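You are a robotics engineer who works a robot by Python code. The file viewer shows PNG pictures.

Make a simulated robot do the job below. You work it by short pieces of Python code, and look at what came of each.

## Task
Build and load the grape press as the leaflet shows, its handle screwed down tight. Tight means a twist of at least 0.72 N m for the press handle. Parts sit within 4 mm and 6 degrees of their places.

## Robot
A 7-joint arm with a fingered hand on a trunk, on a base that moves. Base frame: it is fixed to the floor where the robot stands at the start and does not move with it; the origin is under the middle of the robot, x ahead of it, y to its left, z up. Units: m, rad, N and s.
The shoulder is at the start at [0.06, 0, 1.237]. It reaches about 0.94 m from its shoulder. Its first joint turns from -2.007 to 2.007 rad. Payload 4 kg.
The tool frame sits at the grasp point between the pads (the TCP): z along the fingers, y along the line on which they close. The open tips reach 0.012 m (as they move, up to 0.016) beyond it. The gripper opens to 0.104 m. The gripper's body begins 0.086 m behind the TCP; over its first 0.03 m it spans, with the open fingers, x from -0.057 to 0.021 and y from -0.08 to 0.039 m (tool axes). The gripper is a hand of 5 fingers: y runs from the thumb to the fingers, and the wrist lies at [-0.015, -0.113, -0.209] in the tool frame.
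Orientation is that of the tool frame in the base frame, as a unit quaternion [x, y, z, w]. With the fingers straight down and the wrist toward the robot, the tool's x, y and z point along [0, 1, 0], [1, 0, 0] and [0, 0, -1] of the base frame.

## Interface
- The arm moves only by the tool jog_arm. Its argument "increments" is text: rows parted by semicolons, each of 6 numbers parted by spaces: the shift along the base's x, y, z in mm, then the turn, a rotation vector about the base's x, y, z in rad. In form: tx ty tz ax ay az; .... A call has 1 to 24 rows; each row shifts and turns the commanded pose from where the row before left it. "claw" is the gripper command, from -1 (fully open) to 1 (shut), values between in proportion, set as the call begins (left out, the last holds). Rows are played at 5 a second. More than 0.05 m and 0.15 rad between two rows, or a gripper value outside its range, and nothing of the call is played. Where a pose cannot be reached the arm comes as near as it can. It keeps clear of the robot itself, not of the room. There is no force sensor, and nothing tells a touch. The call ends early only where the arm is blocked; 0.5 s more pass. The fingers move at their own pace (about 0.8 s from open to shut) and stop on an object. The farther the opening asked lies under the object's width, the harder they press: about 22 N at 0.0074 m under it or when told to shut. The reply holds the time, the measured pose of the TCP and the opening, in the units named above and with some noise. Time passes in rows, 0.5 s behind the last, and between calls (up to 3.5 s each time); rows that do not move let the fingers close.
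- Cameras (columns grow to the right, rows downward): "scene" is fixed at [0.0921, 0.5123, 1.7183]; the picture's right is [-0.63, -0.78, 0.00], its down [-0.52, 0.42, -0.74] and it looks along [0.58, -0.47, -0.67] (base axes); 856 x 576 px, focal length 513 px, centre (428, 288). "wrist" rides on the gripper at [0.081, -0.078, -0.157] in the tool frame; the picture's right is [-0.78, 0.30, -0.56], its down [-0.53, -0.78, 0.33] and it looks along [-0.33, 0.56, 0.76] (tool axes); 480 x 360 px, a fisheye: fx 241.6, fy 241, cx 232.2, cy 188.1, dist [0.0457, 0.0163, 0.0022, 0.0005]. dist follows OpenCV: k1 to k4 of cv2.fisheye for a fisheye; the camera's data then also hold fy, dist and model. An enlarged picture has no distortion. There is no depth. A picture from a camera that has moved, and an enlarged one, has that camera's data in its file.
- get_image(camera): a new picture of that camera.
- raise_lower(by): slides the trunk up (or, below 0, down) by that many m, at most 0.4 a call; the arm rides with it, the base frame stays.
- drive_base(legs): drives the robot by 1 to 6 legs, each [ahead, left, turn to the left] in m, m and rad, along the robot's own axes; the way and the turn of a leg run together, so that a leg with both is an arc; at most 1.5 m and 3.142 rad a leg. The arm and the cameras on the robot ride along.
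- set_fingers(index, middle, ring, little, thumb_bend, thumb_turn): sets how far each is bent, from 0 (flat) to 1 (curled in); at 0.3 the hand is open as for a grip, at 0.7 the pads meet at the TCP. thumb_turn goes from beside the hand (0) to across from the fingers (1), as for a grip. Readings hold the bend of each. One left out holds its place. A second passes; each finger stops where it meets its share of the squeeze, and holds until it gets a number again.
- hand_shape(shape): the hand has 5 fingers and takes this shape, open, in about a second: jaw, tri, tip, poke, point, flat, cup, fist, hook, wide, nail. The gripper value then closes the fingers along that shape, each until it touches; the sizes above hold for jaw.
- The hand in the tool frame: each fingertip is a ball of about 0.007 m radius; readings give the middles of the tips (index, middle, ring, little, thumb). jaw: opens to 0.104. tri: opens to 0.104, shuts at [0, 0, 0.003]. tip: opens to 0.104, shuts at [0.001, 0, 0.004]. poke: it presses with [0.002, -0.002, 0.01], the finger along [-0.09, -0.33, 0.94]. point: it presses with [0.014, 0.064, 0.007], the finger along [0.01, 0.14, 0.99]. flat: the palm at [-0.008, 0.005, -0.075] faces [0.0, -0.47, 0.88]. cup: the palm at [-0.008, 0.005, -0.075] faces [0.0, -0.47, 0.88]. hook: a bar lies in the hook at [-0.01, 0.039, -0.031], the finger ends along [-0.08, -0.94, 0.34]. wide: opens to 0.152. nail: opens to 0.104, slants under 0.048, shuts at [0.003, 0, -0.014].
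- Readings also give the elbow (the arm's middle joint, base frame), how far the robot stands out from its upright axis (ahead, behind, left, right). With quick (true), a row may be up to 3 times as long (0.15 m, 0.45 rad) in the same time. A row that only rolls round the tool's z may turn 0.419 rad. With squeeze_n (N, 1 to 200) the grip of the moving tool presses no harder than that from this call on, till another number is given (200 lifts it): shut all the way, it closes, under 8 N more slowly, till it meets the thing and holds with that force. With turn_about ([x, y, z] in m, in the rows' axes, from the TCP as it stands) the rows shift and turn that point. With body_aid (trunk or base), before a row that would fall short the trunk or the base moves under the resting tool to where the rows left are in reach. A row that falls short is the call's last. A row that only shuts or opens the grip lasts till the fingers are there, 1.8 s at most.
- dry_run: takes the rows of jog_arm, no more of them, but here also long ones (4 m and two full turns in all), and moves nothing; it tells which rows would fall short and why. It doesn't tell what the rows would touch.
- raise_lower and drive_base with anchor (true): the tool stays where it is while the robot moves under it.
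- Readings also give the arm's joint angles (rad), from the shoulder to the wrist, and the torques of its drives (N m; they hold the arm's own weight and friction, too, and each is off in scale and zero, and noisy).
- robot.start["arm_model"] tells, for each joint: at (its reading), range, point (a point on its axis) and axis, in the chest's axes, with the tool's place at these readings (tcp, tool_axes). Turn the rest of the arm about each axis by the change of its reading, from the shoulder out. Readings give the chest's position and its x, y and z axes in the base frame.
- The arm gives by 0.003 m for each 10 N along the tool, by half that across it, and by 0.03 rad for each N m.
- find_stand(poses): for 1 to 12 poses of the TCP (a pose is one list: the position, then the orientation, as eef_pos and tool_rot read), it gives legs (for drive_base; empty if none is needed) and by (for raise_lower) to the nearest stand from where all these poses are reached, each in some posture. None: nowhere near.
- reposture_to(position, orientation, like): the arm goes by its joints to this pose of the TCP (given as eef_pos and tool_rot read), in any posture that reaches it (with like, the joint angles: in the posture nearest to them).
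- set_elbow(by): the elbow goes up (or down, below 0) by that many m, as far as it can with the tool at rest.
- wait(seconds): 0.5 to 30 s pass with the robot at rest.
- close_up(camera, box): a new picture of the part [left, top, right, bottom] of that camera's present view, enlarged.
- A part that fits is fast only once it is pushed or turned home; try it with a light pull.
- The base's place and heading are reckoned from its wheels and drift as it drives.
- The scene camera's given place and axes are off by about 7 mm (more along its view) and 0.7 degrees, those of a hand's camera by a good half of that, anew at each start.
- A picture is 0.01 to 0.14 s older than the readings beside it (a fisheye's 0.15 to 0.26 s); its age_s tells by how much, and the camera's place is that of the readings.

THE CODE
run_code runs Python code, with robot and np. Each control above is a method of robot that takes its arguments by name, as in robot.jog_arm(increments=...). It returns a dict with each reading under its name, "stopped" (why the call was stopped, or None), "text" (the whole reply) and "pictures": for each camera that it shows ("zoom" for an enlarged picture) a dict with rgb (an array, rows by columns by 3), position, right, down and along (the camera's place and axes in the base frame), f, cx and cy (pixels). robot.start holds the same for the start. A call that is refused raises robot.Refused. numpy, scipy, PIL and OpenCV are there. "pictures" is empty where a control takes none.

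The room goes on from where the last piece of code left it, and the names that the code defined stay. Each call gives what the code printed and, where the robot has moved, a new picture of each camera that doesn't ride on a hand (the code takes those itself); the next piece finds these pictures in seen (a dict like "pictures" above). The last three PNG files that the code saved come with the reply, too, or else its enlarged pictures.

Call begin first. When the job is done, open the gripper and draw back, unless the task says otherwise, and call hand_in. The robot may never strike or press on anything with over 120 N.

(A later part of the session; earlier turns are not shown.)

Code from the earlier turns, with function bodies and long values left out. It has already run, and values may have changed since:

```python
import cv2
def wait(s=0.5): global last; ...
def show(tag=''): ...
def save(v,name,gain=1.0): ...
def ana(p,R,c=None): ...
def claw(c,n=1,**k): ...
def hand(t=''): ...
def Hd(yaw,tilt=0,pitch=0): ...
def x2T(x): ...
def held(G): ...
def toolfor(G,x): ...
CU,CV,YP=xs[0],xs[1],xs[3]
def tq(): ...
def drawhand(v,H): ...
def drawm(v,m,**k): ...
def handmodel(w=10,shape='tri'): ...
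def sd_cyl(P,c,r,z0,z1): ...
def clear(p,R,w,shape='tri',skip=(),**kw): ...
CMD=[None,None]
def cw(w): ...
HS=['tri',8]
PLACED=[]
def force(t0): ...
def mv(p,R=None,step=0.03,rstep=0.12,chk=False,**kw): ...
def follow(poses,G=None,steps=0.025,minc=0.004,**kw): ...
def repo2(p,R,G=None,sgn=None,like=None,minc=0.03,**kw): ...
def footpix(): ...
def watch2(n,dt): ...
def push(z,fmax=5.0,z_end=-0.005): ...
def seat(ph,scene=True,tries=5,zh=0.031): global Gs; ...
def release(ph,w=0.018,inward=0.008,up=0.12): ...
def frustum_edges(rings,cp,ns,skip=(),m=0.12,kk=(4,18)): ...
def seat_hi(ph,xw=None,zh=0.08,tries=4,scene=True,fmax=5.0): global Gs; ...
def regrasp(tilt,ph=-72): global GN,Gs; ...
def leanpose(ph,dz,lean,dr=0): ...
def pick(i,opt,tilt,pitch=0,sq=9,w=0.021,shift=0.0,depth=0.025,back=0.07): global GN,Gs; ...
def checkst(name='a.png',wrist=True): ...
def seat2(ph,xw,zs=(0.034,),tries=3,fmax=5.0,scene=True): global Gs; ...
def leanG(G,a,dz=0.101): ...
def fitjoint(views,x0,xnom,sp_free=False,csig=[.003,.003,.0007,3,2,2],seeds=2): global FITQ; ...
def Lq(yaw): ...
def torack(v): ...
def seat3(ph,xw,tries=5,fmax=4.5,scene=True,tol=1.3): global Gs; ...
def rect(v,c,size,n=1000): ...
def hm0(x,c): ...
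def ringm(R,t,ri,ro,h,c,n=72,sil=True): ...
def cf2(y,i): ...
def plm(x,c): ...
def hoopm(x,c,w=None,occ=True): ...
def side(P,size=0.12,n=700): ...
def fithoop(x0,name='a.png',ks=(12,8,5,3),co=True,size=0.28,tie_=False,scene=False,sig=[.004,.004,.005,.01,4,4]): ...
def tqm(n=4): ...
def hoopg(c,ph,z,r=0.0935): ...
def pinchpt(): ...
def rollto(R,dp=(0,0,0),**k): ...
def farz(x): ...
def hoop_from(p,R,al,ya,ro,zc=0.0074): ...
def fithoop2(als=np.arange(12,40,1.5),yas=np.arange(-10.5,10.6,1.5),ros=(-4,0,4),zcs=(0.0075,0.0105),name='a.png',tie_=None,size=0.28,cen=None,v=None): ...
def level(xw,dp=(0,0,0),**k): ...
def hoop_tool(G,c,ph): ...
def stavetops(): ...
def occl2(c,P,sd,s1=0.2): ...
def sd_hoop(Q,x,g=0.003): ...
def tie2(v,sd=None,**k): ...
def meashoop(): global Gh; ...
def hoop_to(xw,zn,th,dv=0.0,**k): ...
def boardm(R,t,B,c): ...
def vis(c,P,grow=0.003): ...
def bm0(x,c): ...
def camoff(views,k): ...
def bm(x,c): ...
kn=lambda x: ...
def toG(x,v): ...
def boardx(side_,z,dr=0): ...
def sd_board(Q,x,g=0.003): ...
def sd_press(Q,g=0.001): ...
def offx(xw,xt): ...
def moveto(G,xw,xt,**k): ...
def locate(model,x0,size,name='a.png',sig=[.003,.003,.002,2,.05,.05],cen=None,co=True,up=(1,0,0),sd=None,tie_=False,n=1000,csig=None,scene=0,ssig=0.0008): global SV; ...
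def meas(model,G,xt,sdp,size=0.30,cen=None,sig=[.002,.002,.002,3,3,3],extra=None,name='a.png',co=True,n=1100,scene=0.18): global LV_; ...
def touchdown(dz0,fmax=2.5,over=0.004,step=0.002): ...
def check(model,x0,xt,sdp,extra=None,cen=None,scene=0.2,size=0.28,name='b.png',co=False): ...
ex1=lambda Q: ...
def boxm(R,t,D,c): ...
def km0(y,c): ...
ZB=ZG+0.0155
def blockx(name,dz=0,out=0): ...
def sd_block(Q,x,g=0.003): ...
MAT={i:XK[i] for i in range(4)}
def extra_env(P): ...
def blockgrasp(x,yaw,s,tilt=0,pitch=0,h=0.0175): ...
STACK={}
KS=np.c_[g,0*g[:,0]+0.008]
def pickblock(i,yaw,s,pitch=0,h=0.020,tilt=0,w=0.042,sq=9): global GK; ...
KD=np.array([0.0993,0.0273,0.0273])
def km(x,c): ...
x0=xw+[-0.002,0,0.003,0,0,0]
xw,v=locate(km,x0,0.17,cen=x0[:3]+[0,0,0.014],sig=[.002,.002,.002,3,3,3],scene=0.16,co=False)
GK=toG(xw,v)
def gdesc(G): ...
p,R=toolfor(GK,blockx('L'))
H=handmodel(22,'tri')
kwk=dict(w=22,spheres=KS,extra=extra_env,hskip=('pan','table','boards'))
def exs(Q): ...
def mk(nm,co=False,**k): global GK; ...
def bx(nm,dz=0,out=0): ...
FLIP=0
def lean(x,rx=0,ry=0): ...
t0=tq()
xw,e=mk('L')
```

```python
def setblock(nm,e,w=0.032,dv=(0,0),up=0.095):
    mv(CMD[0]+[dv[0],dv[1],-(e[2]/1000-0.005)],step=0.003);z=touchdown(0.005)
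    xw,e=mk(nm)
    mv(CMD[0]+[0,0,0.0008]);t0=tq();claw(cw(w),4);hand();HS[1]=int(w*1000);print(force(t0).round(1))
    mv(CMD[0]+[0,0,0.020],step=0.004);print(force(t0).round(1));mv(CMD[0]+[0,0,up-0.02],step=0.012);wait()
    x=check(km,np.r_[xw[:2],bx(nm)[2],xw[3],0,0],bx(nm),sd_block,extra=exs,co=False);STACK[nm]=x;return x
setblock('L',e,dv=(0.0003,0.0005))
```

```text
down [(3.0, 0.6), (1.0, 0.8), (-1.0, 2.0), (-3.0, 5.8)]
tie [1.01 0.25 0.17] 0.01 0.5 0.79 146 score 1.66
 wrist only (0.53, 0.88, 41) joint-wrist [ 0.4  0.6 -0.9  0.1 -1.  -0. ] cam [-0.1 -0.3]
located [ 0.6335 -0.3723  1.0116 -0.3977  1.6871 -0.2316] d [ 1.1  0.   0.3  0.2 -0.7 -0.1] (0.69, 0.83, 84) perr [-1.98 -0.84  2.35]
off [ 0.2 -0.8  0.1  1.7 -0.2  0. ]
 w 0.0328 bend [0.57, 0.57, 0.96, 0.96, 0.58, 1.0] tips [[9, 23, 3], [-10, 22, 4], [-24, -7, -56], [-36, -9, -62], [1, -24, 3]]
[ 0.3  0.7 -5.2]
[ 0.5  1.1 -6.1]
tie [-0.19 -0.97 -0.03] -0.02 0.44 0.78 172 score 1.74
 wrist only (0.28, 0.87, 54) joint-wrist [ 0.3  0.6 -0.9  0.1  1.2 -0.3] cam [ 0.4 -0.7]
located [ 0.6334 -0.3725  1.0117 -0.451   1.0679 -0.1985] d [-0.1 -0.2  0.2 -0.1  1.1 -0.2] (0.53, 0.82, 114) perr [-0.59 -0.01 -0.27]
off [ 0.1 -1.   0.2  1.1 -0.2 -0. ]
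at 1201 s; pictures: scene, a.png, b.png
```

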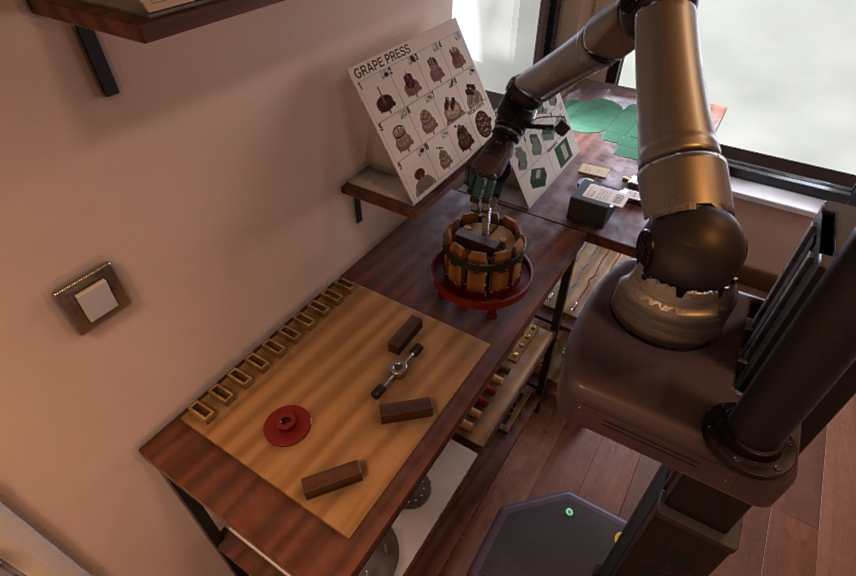

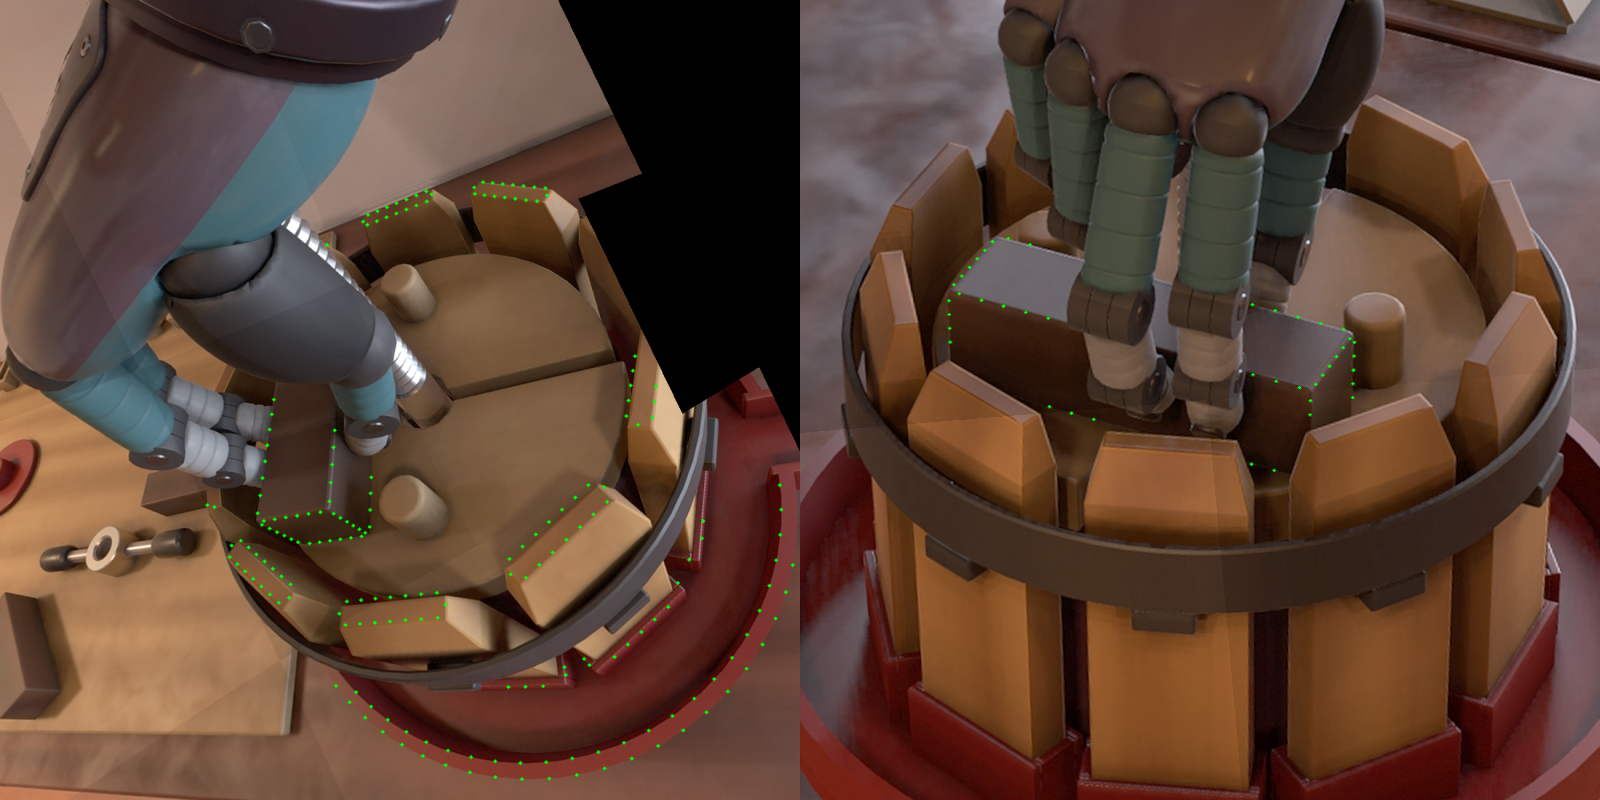

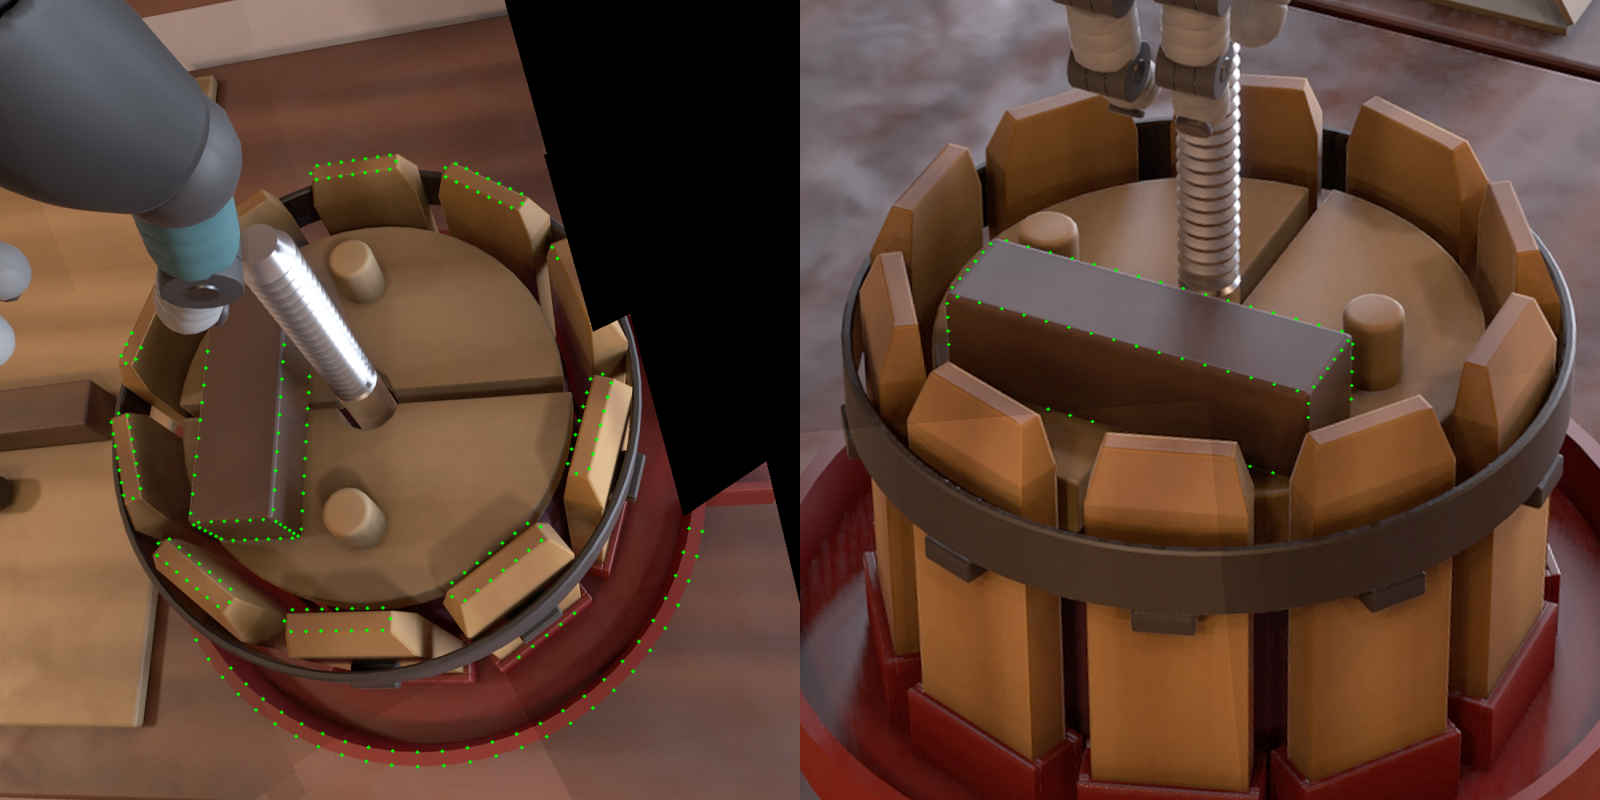

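```python
follow([(CMD[0]+[-0.005,0.02,0.04],CMD[1]),(np.array([0.62,-0.10,1.15]),Hd(60,0,0))],None,w=32,extra=extra_env,minc=0.003)
for pp,yw in(([0.595,0.011,0.89],-47),([0.652,-0.44,1.15],-90),([0.652,-0.44,1.035],-90)):print([o[2] for o in ana(np.array(pp),Hd(yw,0,-8)) if o[0]==0])
repo2([0.60,0.0,1.05],Hd(-47,0,-8),None,sgn=-1,w=32,extra=extra_env)
xw=pickblock(2,-47,0.019,-8,0.020);gdesc(GK)
```

```text
clear (0.0081, 'spindle', 'thumb', 0, np.float64(0.0))
[array([-0.7049,  1.2958, -0.    ,  1.8389,  1.5432, -0.7853, -0.0085])]
[array([ 0.4305,  0.6731, -0.    ,  1.7721, -1.2241,  0.7562,  2.1197]), array([ 0.4305,  0.6731, -0.    ,  1.7721,  1.9175, -0.7562, -1.0218])]
[array([ 0.4303,  0.953 , -0.    ,  1.7218, -1.4757,  0.7053,  2.4563]), array([ 0.4303,  0.953 , -0.    ,  1.7218,  1.6659, -0.7053, -0.6853])]
repo clear (0.1303, 'mat2', 'index', 9, np.float64(1.0)) [-0.6707  0.7975  0.      2.0977  1.7468 -0.7989 -0.3453]
repo p [0.598  0.0004 1.05  ] w 0.0328 q [-0.642  0.798  0.033  2.1    1.73  -0.819 -0.335]
clear (0.0247, 'mat2', 'thumb', 1, np.float64(1.0))
 p [0.5948 0.0102 0.9358] w 0.0416 q [-0.705  1.161  0.002  1.929  1.597 -0.785 -0.075]
located [ 0.5813 -0.0047  0.8678 42.5764  0.0199  0.0097] d [ 0.1 -2.6 -3.2  0.   0.   0. ] (0.17, 0.9, 49) perr [-0.01 -0.96  1.31]
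(0.0078, 'table', 'thumb', 0, np.float64(1.0))
[-0.6  1.1  1.8] [-1.19 -0.92  0.66  0.01  0.08  0.11]
 w 0.0236 bend [0.61, 0.61, 1.0, 1.0, 0.61, 1.0] tips [[9, 19, 3], [-10, 19, 4], [-25, -6, -65], [-35, -6, -70], [1, -20, 3]]
 w 0.0237 bend [0.61, 0.61, 1.0, 1.0, 0.61, 1.0] tips [[9, 19, 3], [-10, 19, 4], [-25, -3, -66], [-37, -6, -70], [0, -21, 3]]
 wrist only (0.44, 0.91, 43) joint-wrist [-0.   0.1  0.1 -0.1 -0.   0.1] cam [ 1.9 -0.6]
located [ 0.5822 -0.0027  0.9152 41.1908  2.3785  0.2702] d [ 0.2  1.8  0.7 -1.4  2.3  0.2] (0.45, 0.9, 52) perr [-0.32 -0.42  0.64]
pinch in block [17.4  0.7 18.9] block z in tool [-0.025  0.17  -0.985] x [ 0.999  0.029 -0.021]
at 1220 s; pictures: scene, c.png, a.png
```

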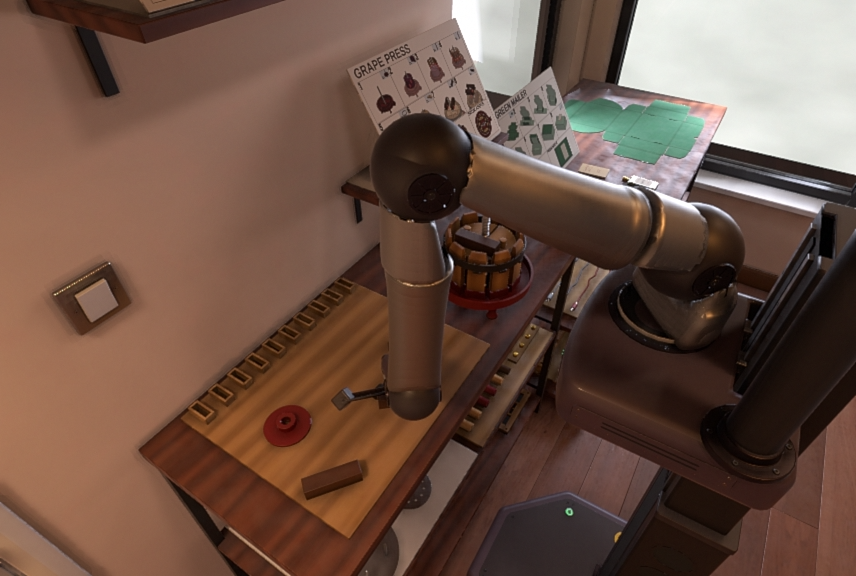

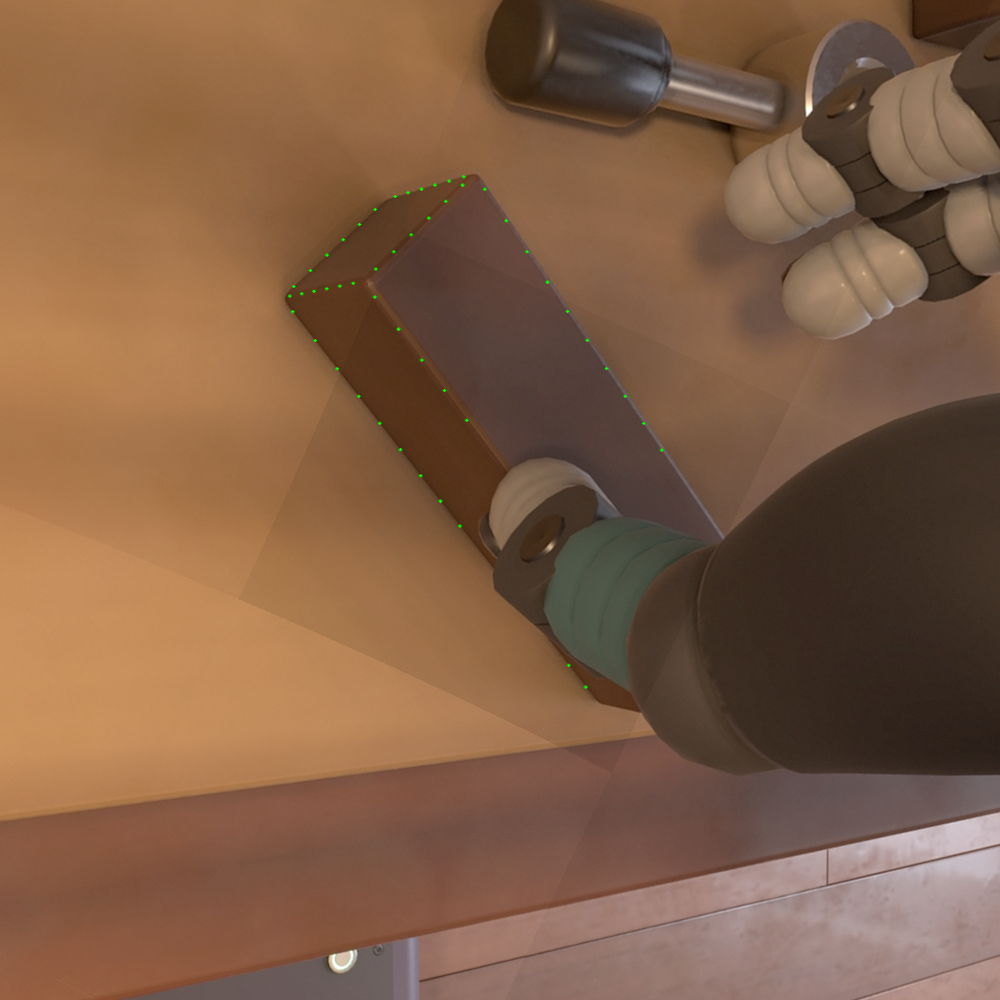

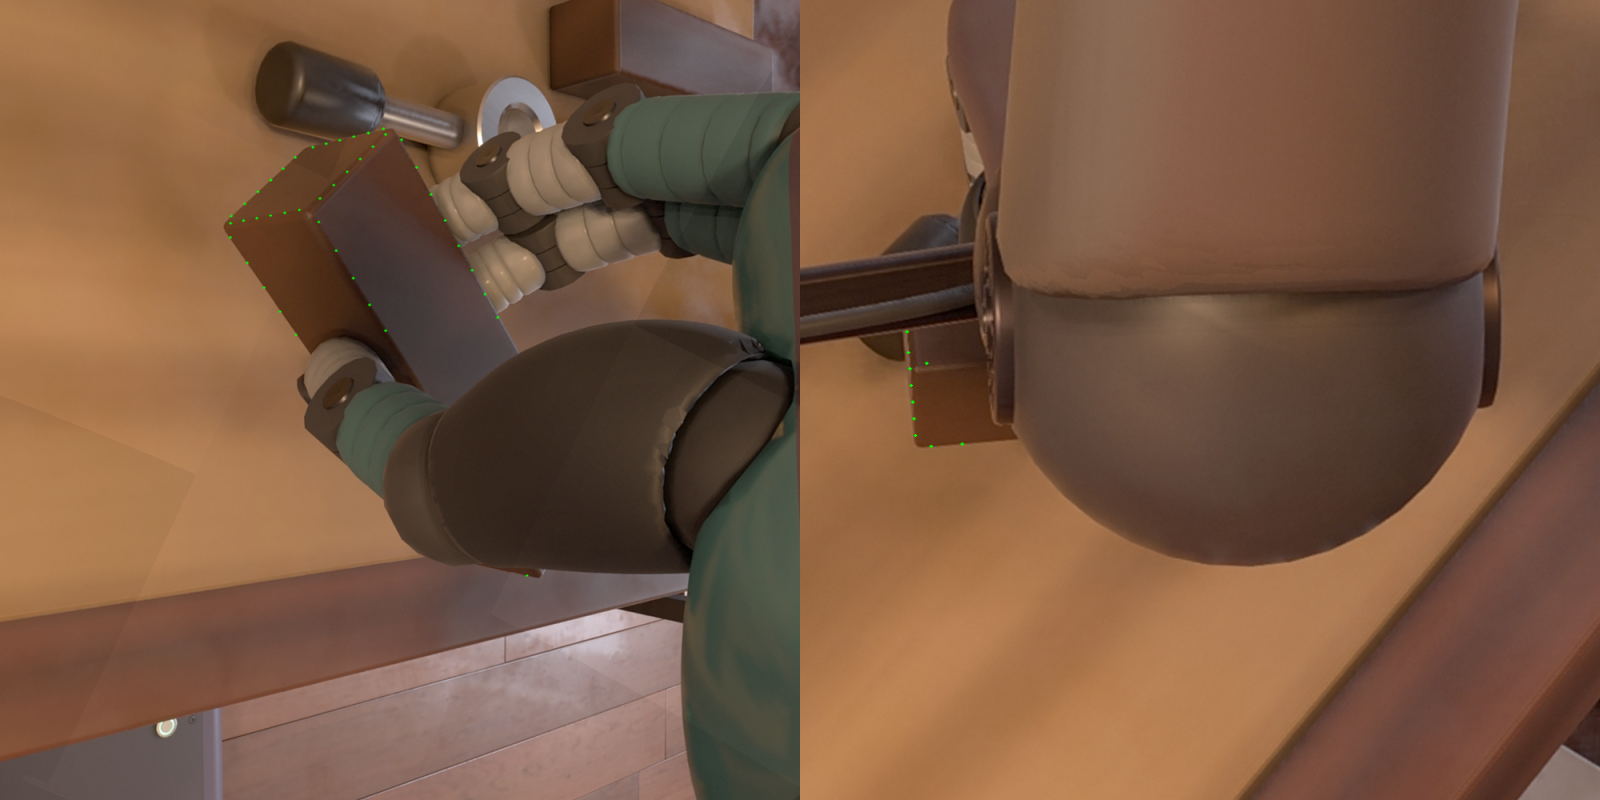

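```python
FLIP=0
p,R=toolfor(GK,bx('R'))
for w in(23,31):print([clear(p+[0,0,dz],R,w,'tri',placed=PLACED,extra=extra_env,skip=('grape',)) for dz in(0,0.01,0.02,0.05)])
follow([(CMD[0]+[0.02,-0.04,0.17],Hd(-60,0,-8)),toolfor(GK,bx('R',0.125,-0.22)),toolfor(GK,bx('R',0.125,0.003))],GK,steps=0.025,**kwk);wait();show();hand()
xw,e=mk('R',co=True);gdesc(GK)
```

```text
[(0.0022, 'spindle', 'thumb'), (0.0022, 'spindle', 'thumb'), (0.0022, 'spindle', 'thumb'), (0.0022, 'spindle', 'thumb')]
[(0.0016, 'spindle', 'thumb'), (0.0016, 'spindle', 'thumb'), (0.0016, 'spindle', 'thumb'), (0.0016, 'spindle', 'thumb')]
clear (0.0233, 'spindle', 'part', 2, np.float64(0.75))
 p [ 0.6498 -0.4467  1.1588] w 0.0238 q [ 0.239  0.679 -0.246  1.773  2.035 -0.672 -1.101]
 w 0.0238 bend [0.61, 0.61, 1.0, 1.0, 0.61, 1.0] tips [[9, 19, 3], [-9, 19, 4], [-25, -3, -66], [-37, -6, -70], [0, -20, 3]]
tie [ 1.8  -1.42 -0.71] 0.08 0.45 0.84 202 score 1.71
 wrist only (0.51, 0.84, 44) joint-wrist [ 0.3  0.5 -0.2 -0.1  1.8 -0.9] cam [-0.1 -0.4]
located [ 0.6344 -0.4495  1.136   0.3768 -1.8257 -1.4069] d [ 2.1 -1.7 -0.5  0.8 -1.8 -1.4] (0.48, 0.86, 113) perr [-0.38 -1.39 -0.08]
off [  1.7  -6.  124.5  -1.8  -1.4   0.8]
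pinch in block [17.6  0.1 18.3] block z in tool [-0.049  0.138 -0.989] x [ 0.999  0.019 -0.047]
at 1227 s; pictures: scene, a.png
```

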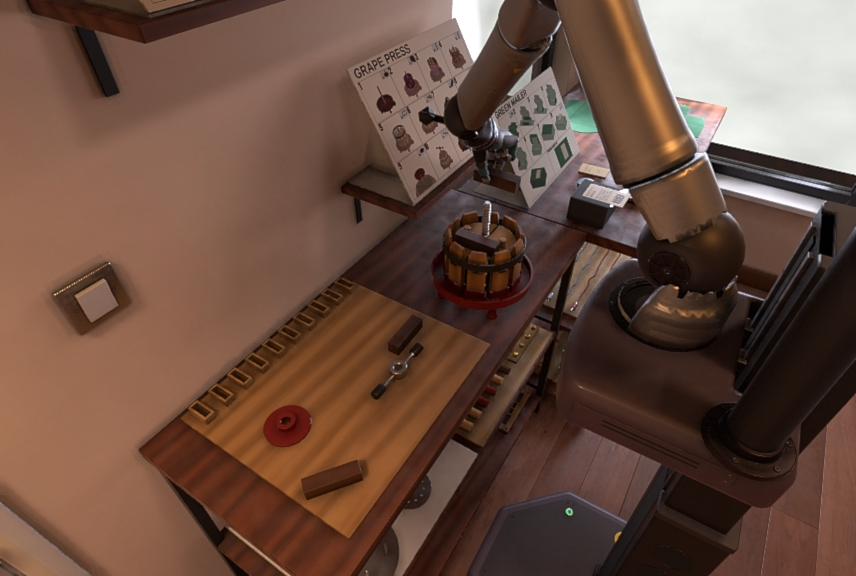

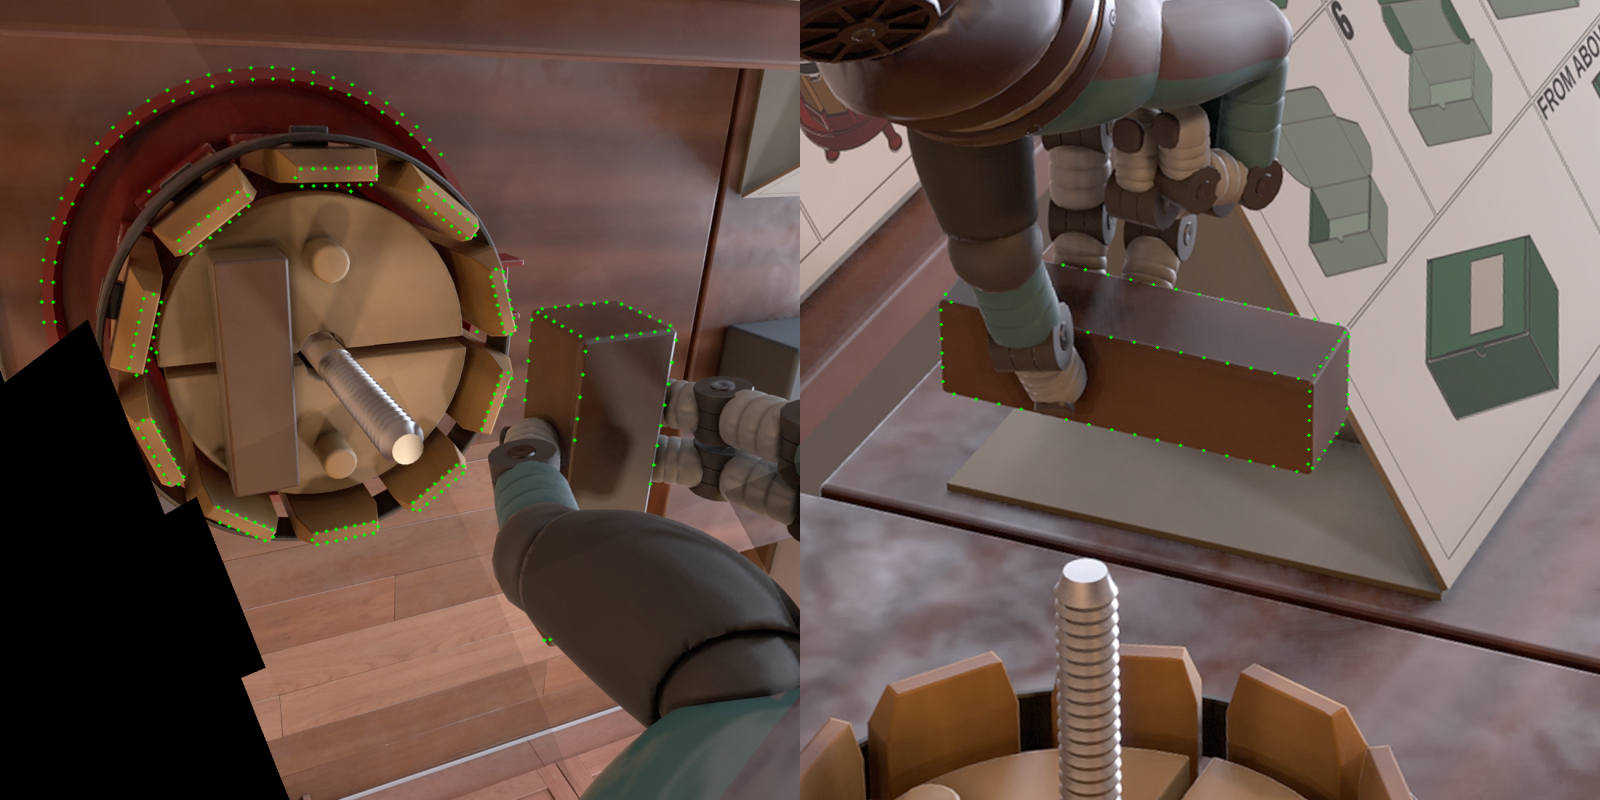

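```python
du=np.array([0.002,0,0,0,0,0])
t0=tq();moveto(GK,xw,lean(bx('R',0.10,0.002),-1)+du,step=0.01);mv(CMD[0]+[0,0,-0.055],step=0.01);print(force(t0).round(1));wait();xw,e=mk('R')
assert np.abs(e[:2]).max()<5
t0=tq();moveto(GK,xw,lean(bx('R',0.010,0),-1)+du*0.4,step=0.006);print(force(t0).round(1));wait();xw,e=mk('R');gdesc(GK)
assert np.abs(e[:2]).max()<2.5 and FITQ[1]>0.6
setblock('R',e,dv=(0.0005-0.5*e[0]/1000,-0.5*e[1]/1000))
```

```text
[ 1.3 -1.3 -1.9]
tie [ 1.88 -1.52 -1.84] 0.09 0.63 0.83 164 score 1.67
 wrist only (0.8, 0.72, 36) joint-wrist [ 3.  -0.8 -0.1  2.8 -1.1 -2.7] cam [-0.5 -1. ]
located [ 0.6375 -0.444   1.0567  0.1664 -1.8458 -1.5104] d [ 2.7 -1.4 -1.6  0.7 -0.9 -1.5] (0.68, 0.79, 106) perr [1.6  0.01 0.95]
off [ 4.8 -0.5 45.2 -1.9 -1.5  0.6]
[ 0.2 -0.2 -0.2]
tie [ 1.16 -1.38 -0.23] 0.0 0.5 0.86 171 score 1.62
 wrist only (0.38, 0.83, 42) joint-wrist [ 0.   0.3  0.4 -0.1  0.3  0.3] cam [ 0.5 -0.3]
located [ 0.6326 -0.4443  1.0212  0.5006 -1.02   -0.2477] d [ 1.1 -2.7 -1.2  0.9 -0.  -0.6] (0.5, 0.82, 100) perr [ 1.66  0.33 -0.07]
off [-0.1 -0.9  9.7 -1.  -0.2  0.9]
pinch in block [17.5  0.4 18.4] block z in tool [-0.086  0.122 -0.989] x [ 0.996 -0.003 -0.087]
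down [(3.0, 0.2), (1.0, 1.0), (-1.0, 2.8)]
tie [ 0.  0. -0.] -0.0 1.57 0.45 168 score 1.63
 wrist only (0.34, 1.0, 42) joint-wrist [ 0.9 -1.2 -1.8  1.7  1.8 -1.8] cam [-0.4 -0.8]
located [ 0.6335 -0.4429  1.0117  0.248  -0.4707 -0.6733] d [ 1.4  0.7  0.5 -0.3  0.6 -0.3] (0.35, 0.88, 94) perr [ 1.69 -0.7   0.46]
off [ 0.8  0.6  0.2 -0.5 -0.7  0.7]
 w 0.0329 bend [0.58, 0.57, 0.95, 0.96, 0.57, 1.0] tips [[10, 22, 3], [-10, 24, 4], [-25, -7, -56], [-36, -8, -63], [0, -24, 3]]
[-0.1  0.6 -0. ]
[ 0.5  0.1 -0.3]
tie [ 2.13 -2.08 -1.12] 0.02 0.58 0.87 181 score 1.68
 wrist only (0.19, 0.95, 55) joint-wrist [-0.  -0.3 -0.8  0.3  0.3 -0.5] cam [-0.7 -0.8]
located [ 0.6335 -0.4423  1.0118  0.6778  0.4912 -0.431 ] d [-0.1  0.6  0.3  0.4  0.5 -0.4] (0.4, 0.89, 121) perr [0.86 0.08 0.53]
off [ 0.7  1.2  0.3  0.5 -0.4  1.1]
at 1242 s; pictures: scene, a.png, b.png
```

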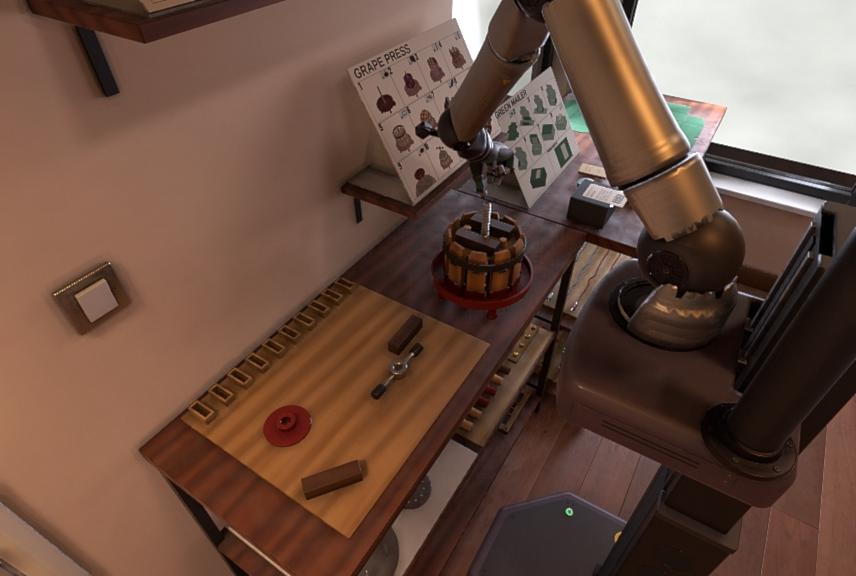

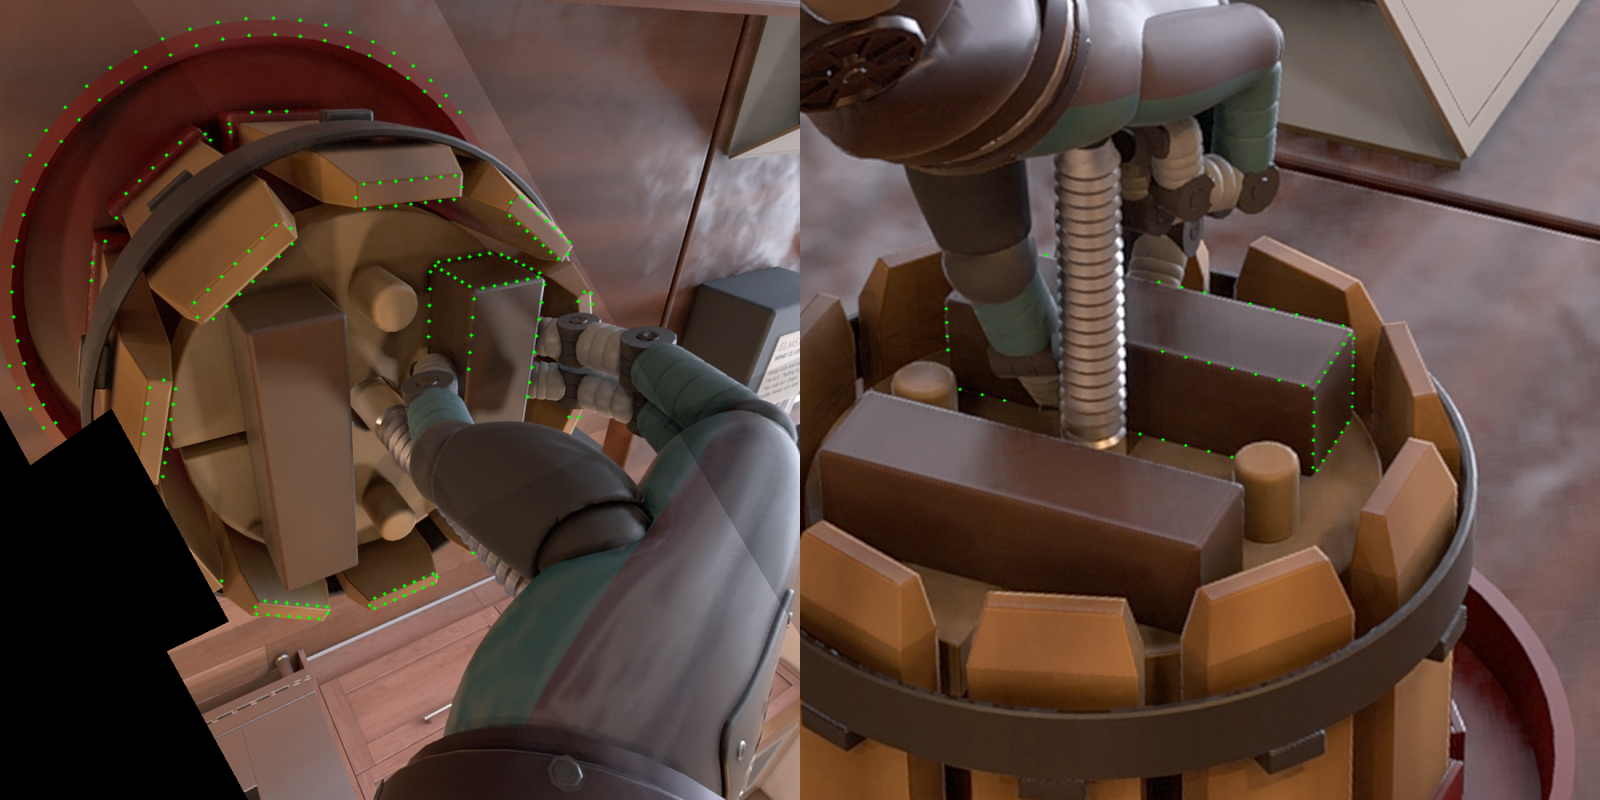

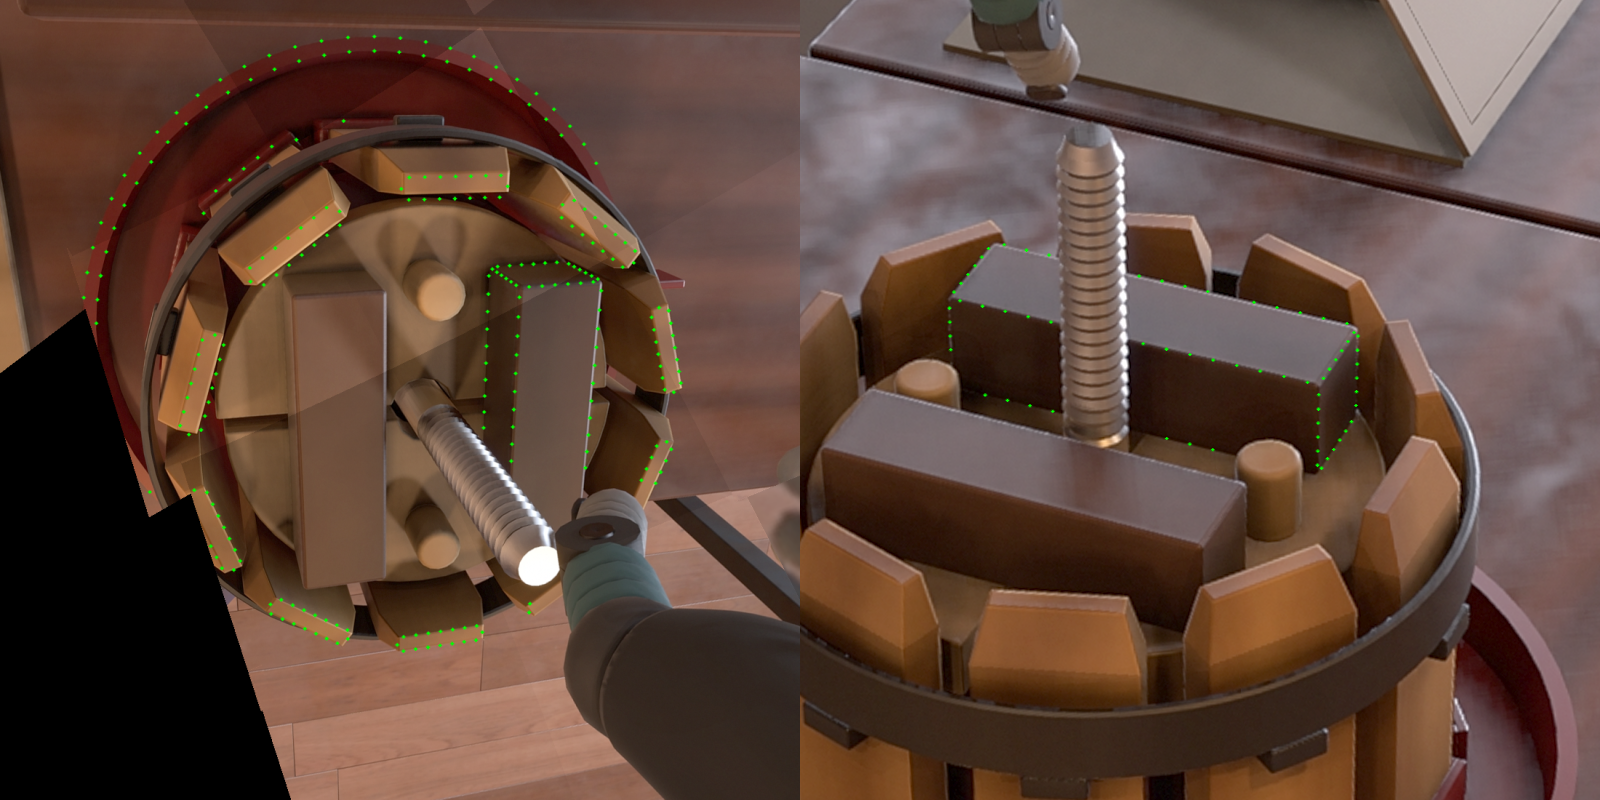

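```python
for x in MAT.values():x[2]=0.869
follow([(CMD[0]+[0.0,0.0,0.05],CMD[1]),(np.array([0.64,-0.10,1.17]),Hd(-60,0,0)),(np.array([0.63,0.15,1.05]),Hd(-37,0,0))],None,w=32,extra=extra_env,minc=0.002);show()
xw=pickblock(0,-37,0.022,0,0.018);gdesc(GK)
FLIP=0 if GK[0][0,0]>0 else 180
p,R=toolfor(GK,bx('F'));print(FLIP,R.round(2))
for w in(23,33):print([clear(p+[0,0,dz],R,w,'tri',placed=PLACED,extra=extra_env,skip=('grape',)) for dz in(0,0.01,0.02,0.05)])
```

```text
clear (0.0062, 'spindle', 'thumb', 0, np.float64(0.0))
 p [0.6324 0.1495 1.0491] w 0.0329 q [-0.637  0.885  0.225  1.754  1.927 -0.887 -0.721]
clear (0.0254, 'mat0', 'middle', 1, np.float64(1.0))
 p [0.6263 0.1974 0.9297] w 0.0414 q [-0.749  1.229  0.19   1.496  1.869 -0.873 -0.59 ]
located [ 0.611   0.1812  0.8701 53.2455  0.0283 -0.0018] d [ 0.1  0.6  1.1  0.1  0.  -0. ] (0.23, 0.93, 41) perr [ 2.16 -0.69 -0.79]
(0.0126, 'table', 'index', 0, np.float64(1.0))
[-1.3 -0.3  2.1] [ 1.51 -1.83 -0.65 -0.16  0.19 -0.19]
 w 0.0238 bend [0.61, 0.61, 1.0, 1.0, 0.61, 1.0] tips [[8, 20, 3], [-9, 19, 4], [-25, -7, -65], [-36, -7, -70], [0, -19, 4]]
 w 0.0239 bend [0.61, 0.61, 1.0, 1.0, 0.61, 1.0] tips [[8, 20, 3], [-8, 19, 5], [-25, -5, -65], [-38, -6, -71], [0, -20, 3]]
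 wrist only (0.6, 0.8, 45) joint-wrist [ 0.3  0.2  0.9  0.5 -0.9 -1.7] cam [ 0.4 -0.2]
located [ 0.611   0.1807  0.9154 52.7376  0.7339 -0.2742] d [-0.2 -0.6 -0.1 -0.6  0.7 -0.4] (0.26, 0.85, 48) perr [ 1.16 -2.04 -0.89]
pinch in block [21.1 -0.1 19.1] block z in tool [-0.017  0.004 -1.   ] x [ 1.     0.006 -0.017]
0 [[ 0.    1.    0.  ]
 [ 1.   -0.   -0.02]
 [-0.02  0.   -1.  ]]
[(0.0061, 'spindle', 'thumb'), (0.0061, 'spindle', 'thumb'), (0.0061, 'spindle', 'thumb'), (0.0065, 'spindle', 'thumb')]
[(0.0051, 'spindle', 'thumb'), (0.0051, 'spindle', 'thumb'), (0.0051, 'spindle', 'thumb'), (0.0051, 'spindle', 'thumb')]
at 1261 s; pictures: scene, c.png, a.png
```

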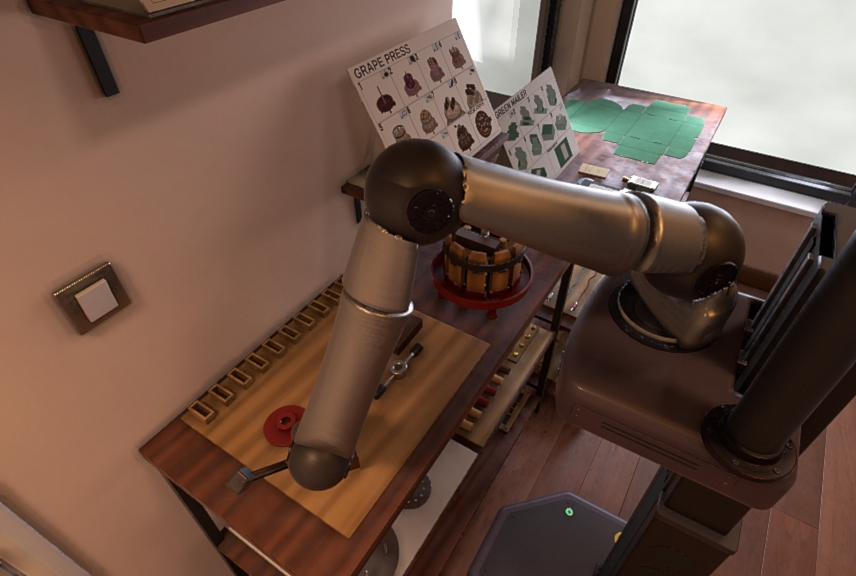

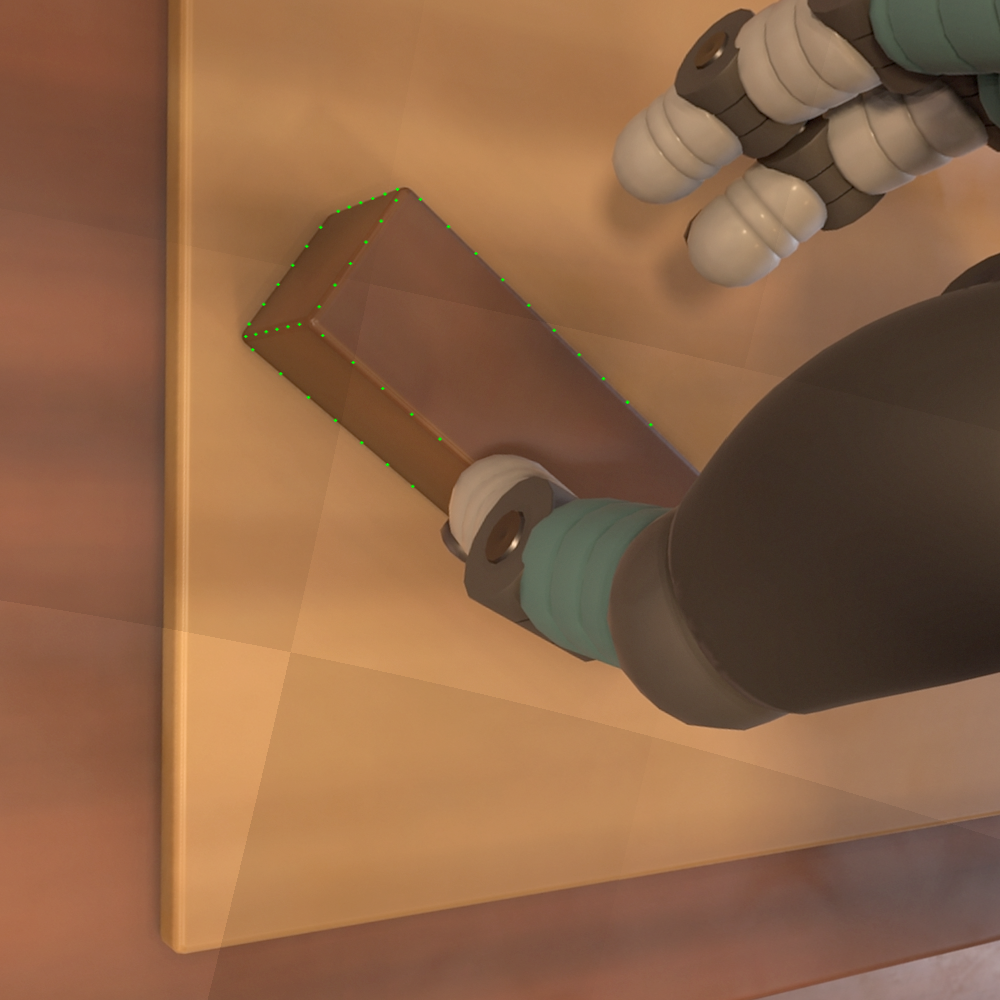

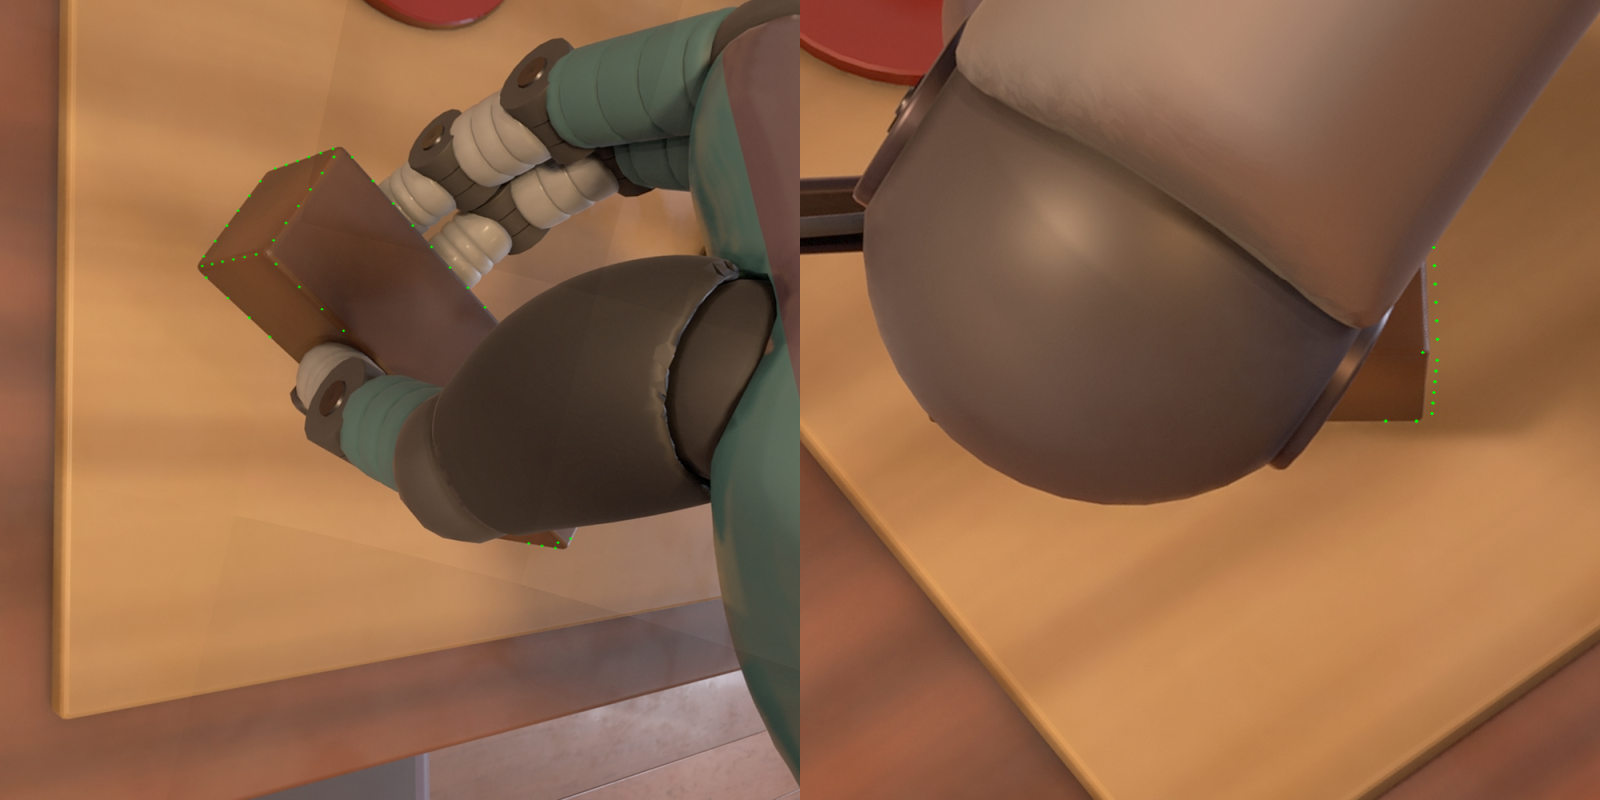

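```python
follow([(np.array([0.66,0.05,1.0]),Hd(-10,0,0)),(np.array([0.66,-0.17,1.03]),Hd(0,0,0))],GK,steps=0.025,**kwk);show()
follow([toolfor(GK,bx('F',0.095)+[0,0.21,0,0,0,0]),toolfor(GK,bx('F',0.095,0.003))],GK,steps=0.025,**kwk);wait();show();hand()
xw,e=mk('F',co=True);gdesc(GK)
```

```text
clear (0.0596, 'table', 'index', 0, np.float64(0.0))
 p [ 0.6628 -0.1693  1.0291] w 0.0249 q [ 0.34   0.81   0.141  2.133 -0.119 -0.426 -0.138]
clear (0.026, 'spindle', 'part', 1, np.float64(0.78))
 p [ 0.6676 -0.3857  1.1584] w 0.0247 q [ 1.361  0.77   0.845  1.84  -0.45   0.243 -0.405]
 w 0.0247 bend [0.61, 0.61, 1.0, 1.0, 0.61, 1.0] tips [[9, 19, 2], [-9, 18, 4], [-25, -4, -65], [-38, -6, -71], [0, -20, 3]]
tie [ 1.82  0.07 -1.44] 0.01 0.46 0.86 200 score 1.77
 wrist only (0.6, 0.88, 43) joint-wrist [ 0.2 -0.5 -0.5 -0.9 -1.1 -0.2] cam [-1.  -0.7]
located [ 0.6693 -0.4058  1.134  89.5563  2.3688 -0.8224] d [ 2.   1.1 -1.8  0.   2.3 -0.9] (0.66, 0.71, 96) perr [1.37 0.78 1.35]
off [ 6.3  1.9 94.5  2.4 -0.8 -0. ]
pinch in block [20.9 -0.2 18.6] block z in tool [-0.058 -0.011 -0.998] x [ 0.998  0.005 -0.058]
at 1271 s; pictures: scene, a.png
```

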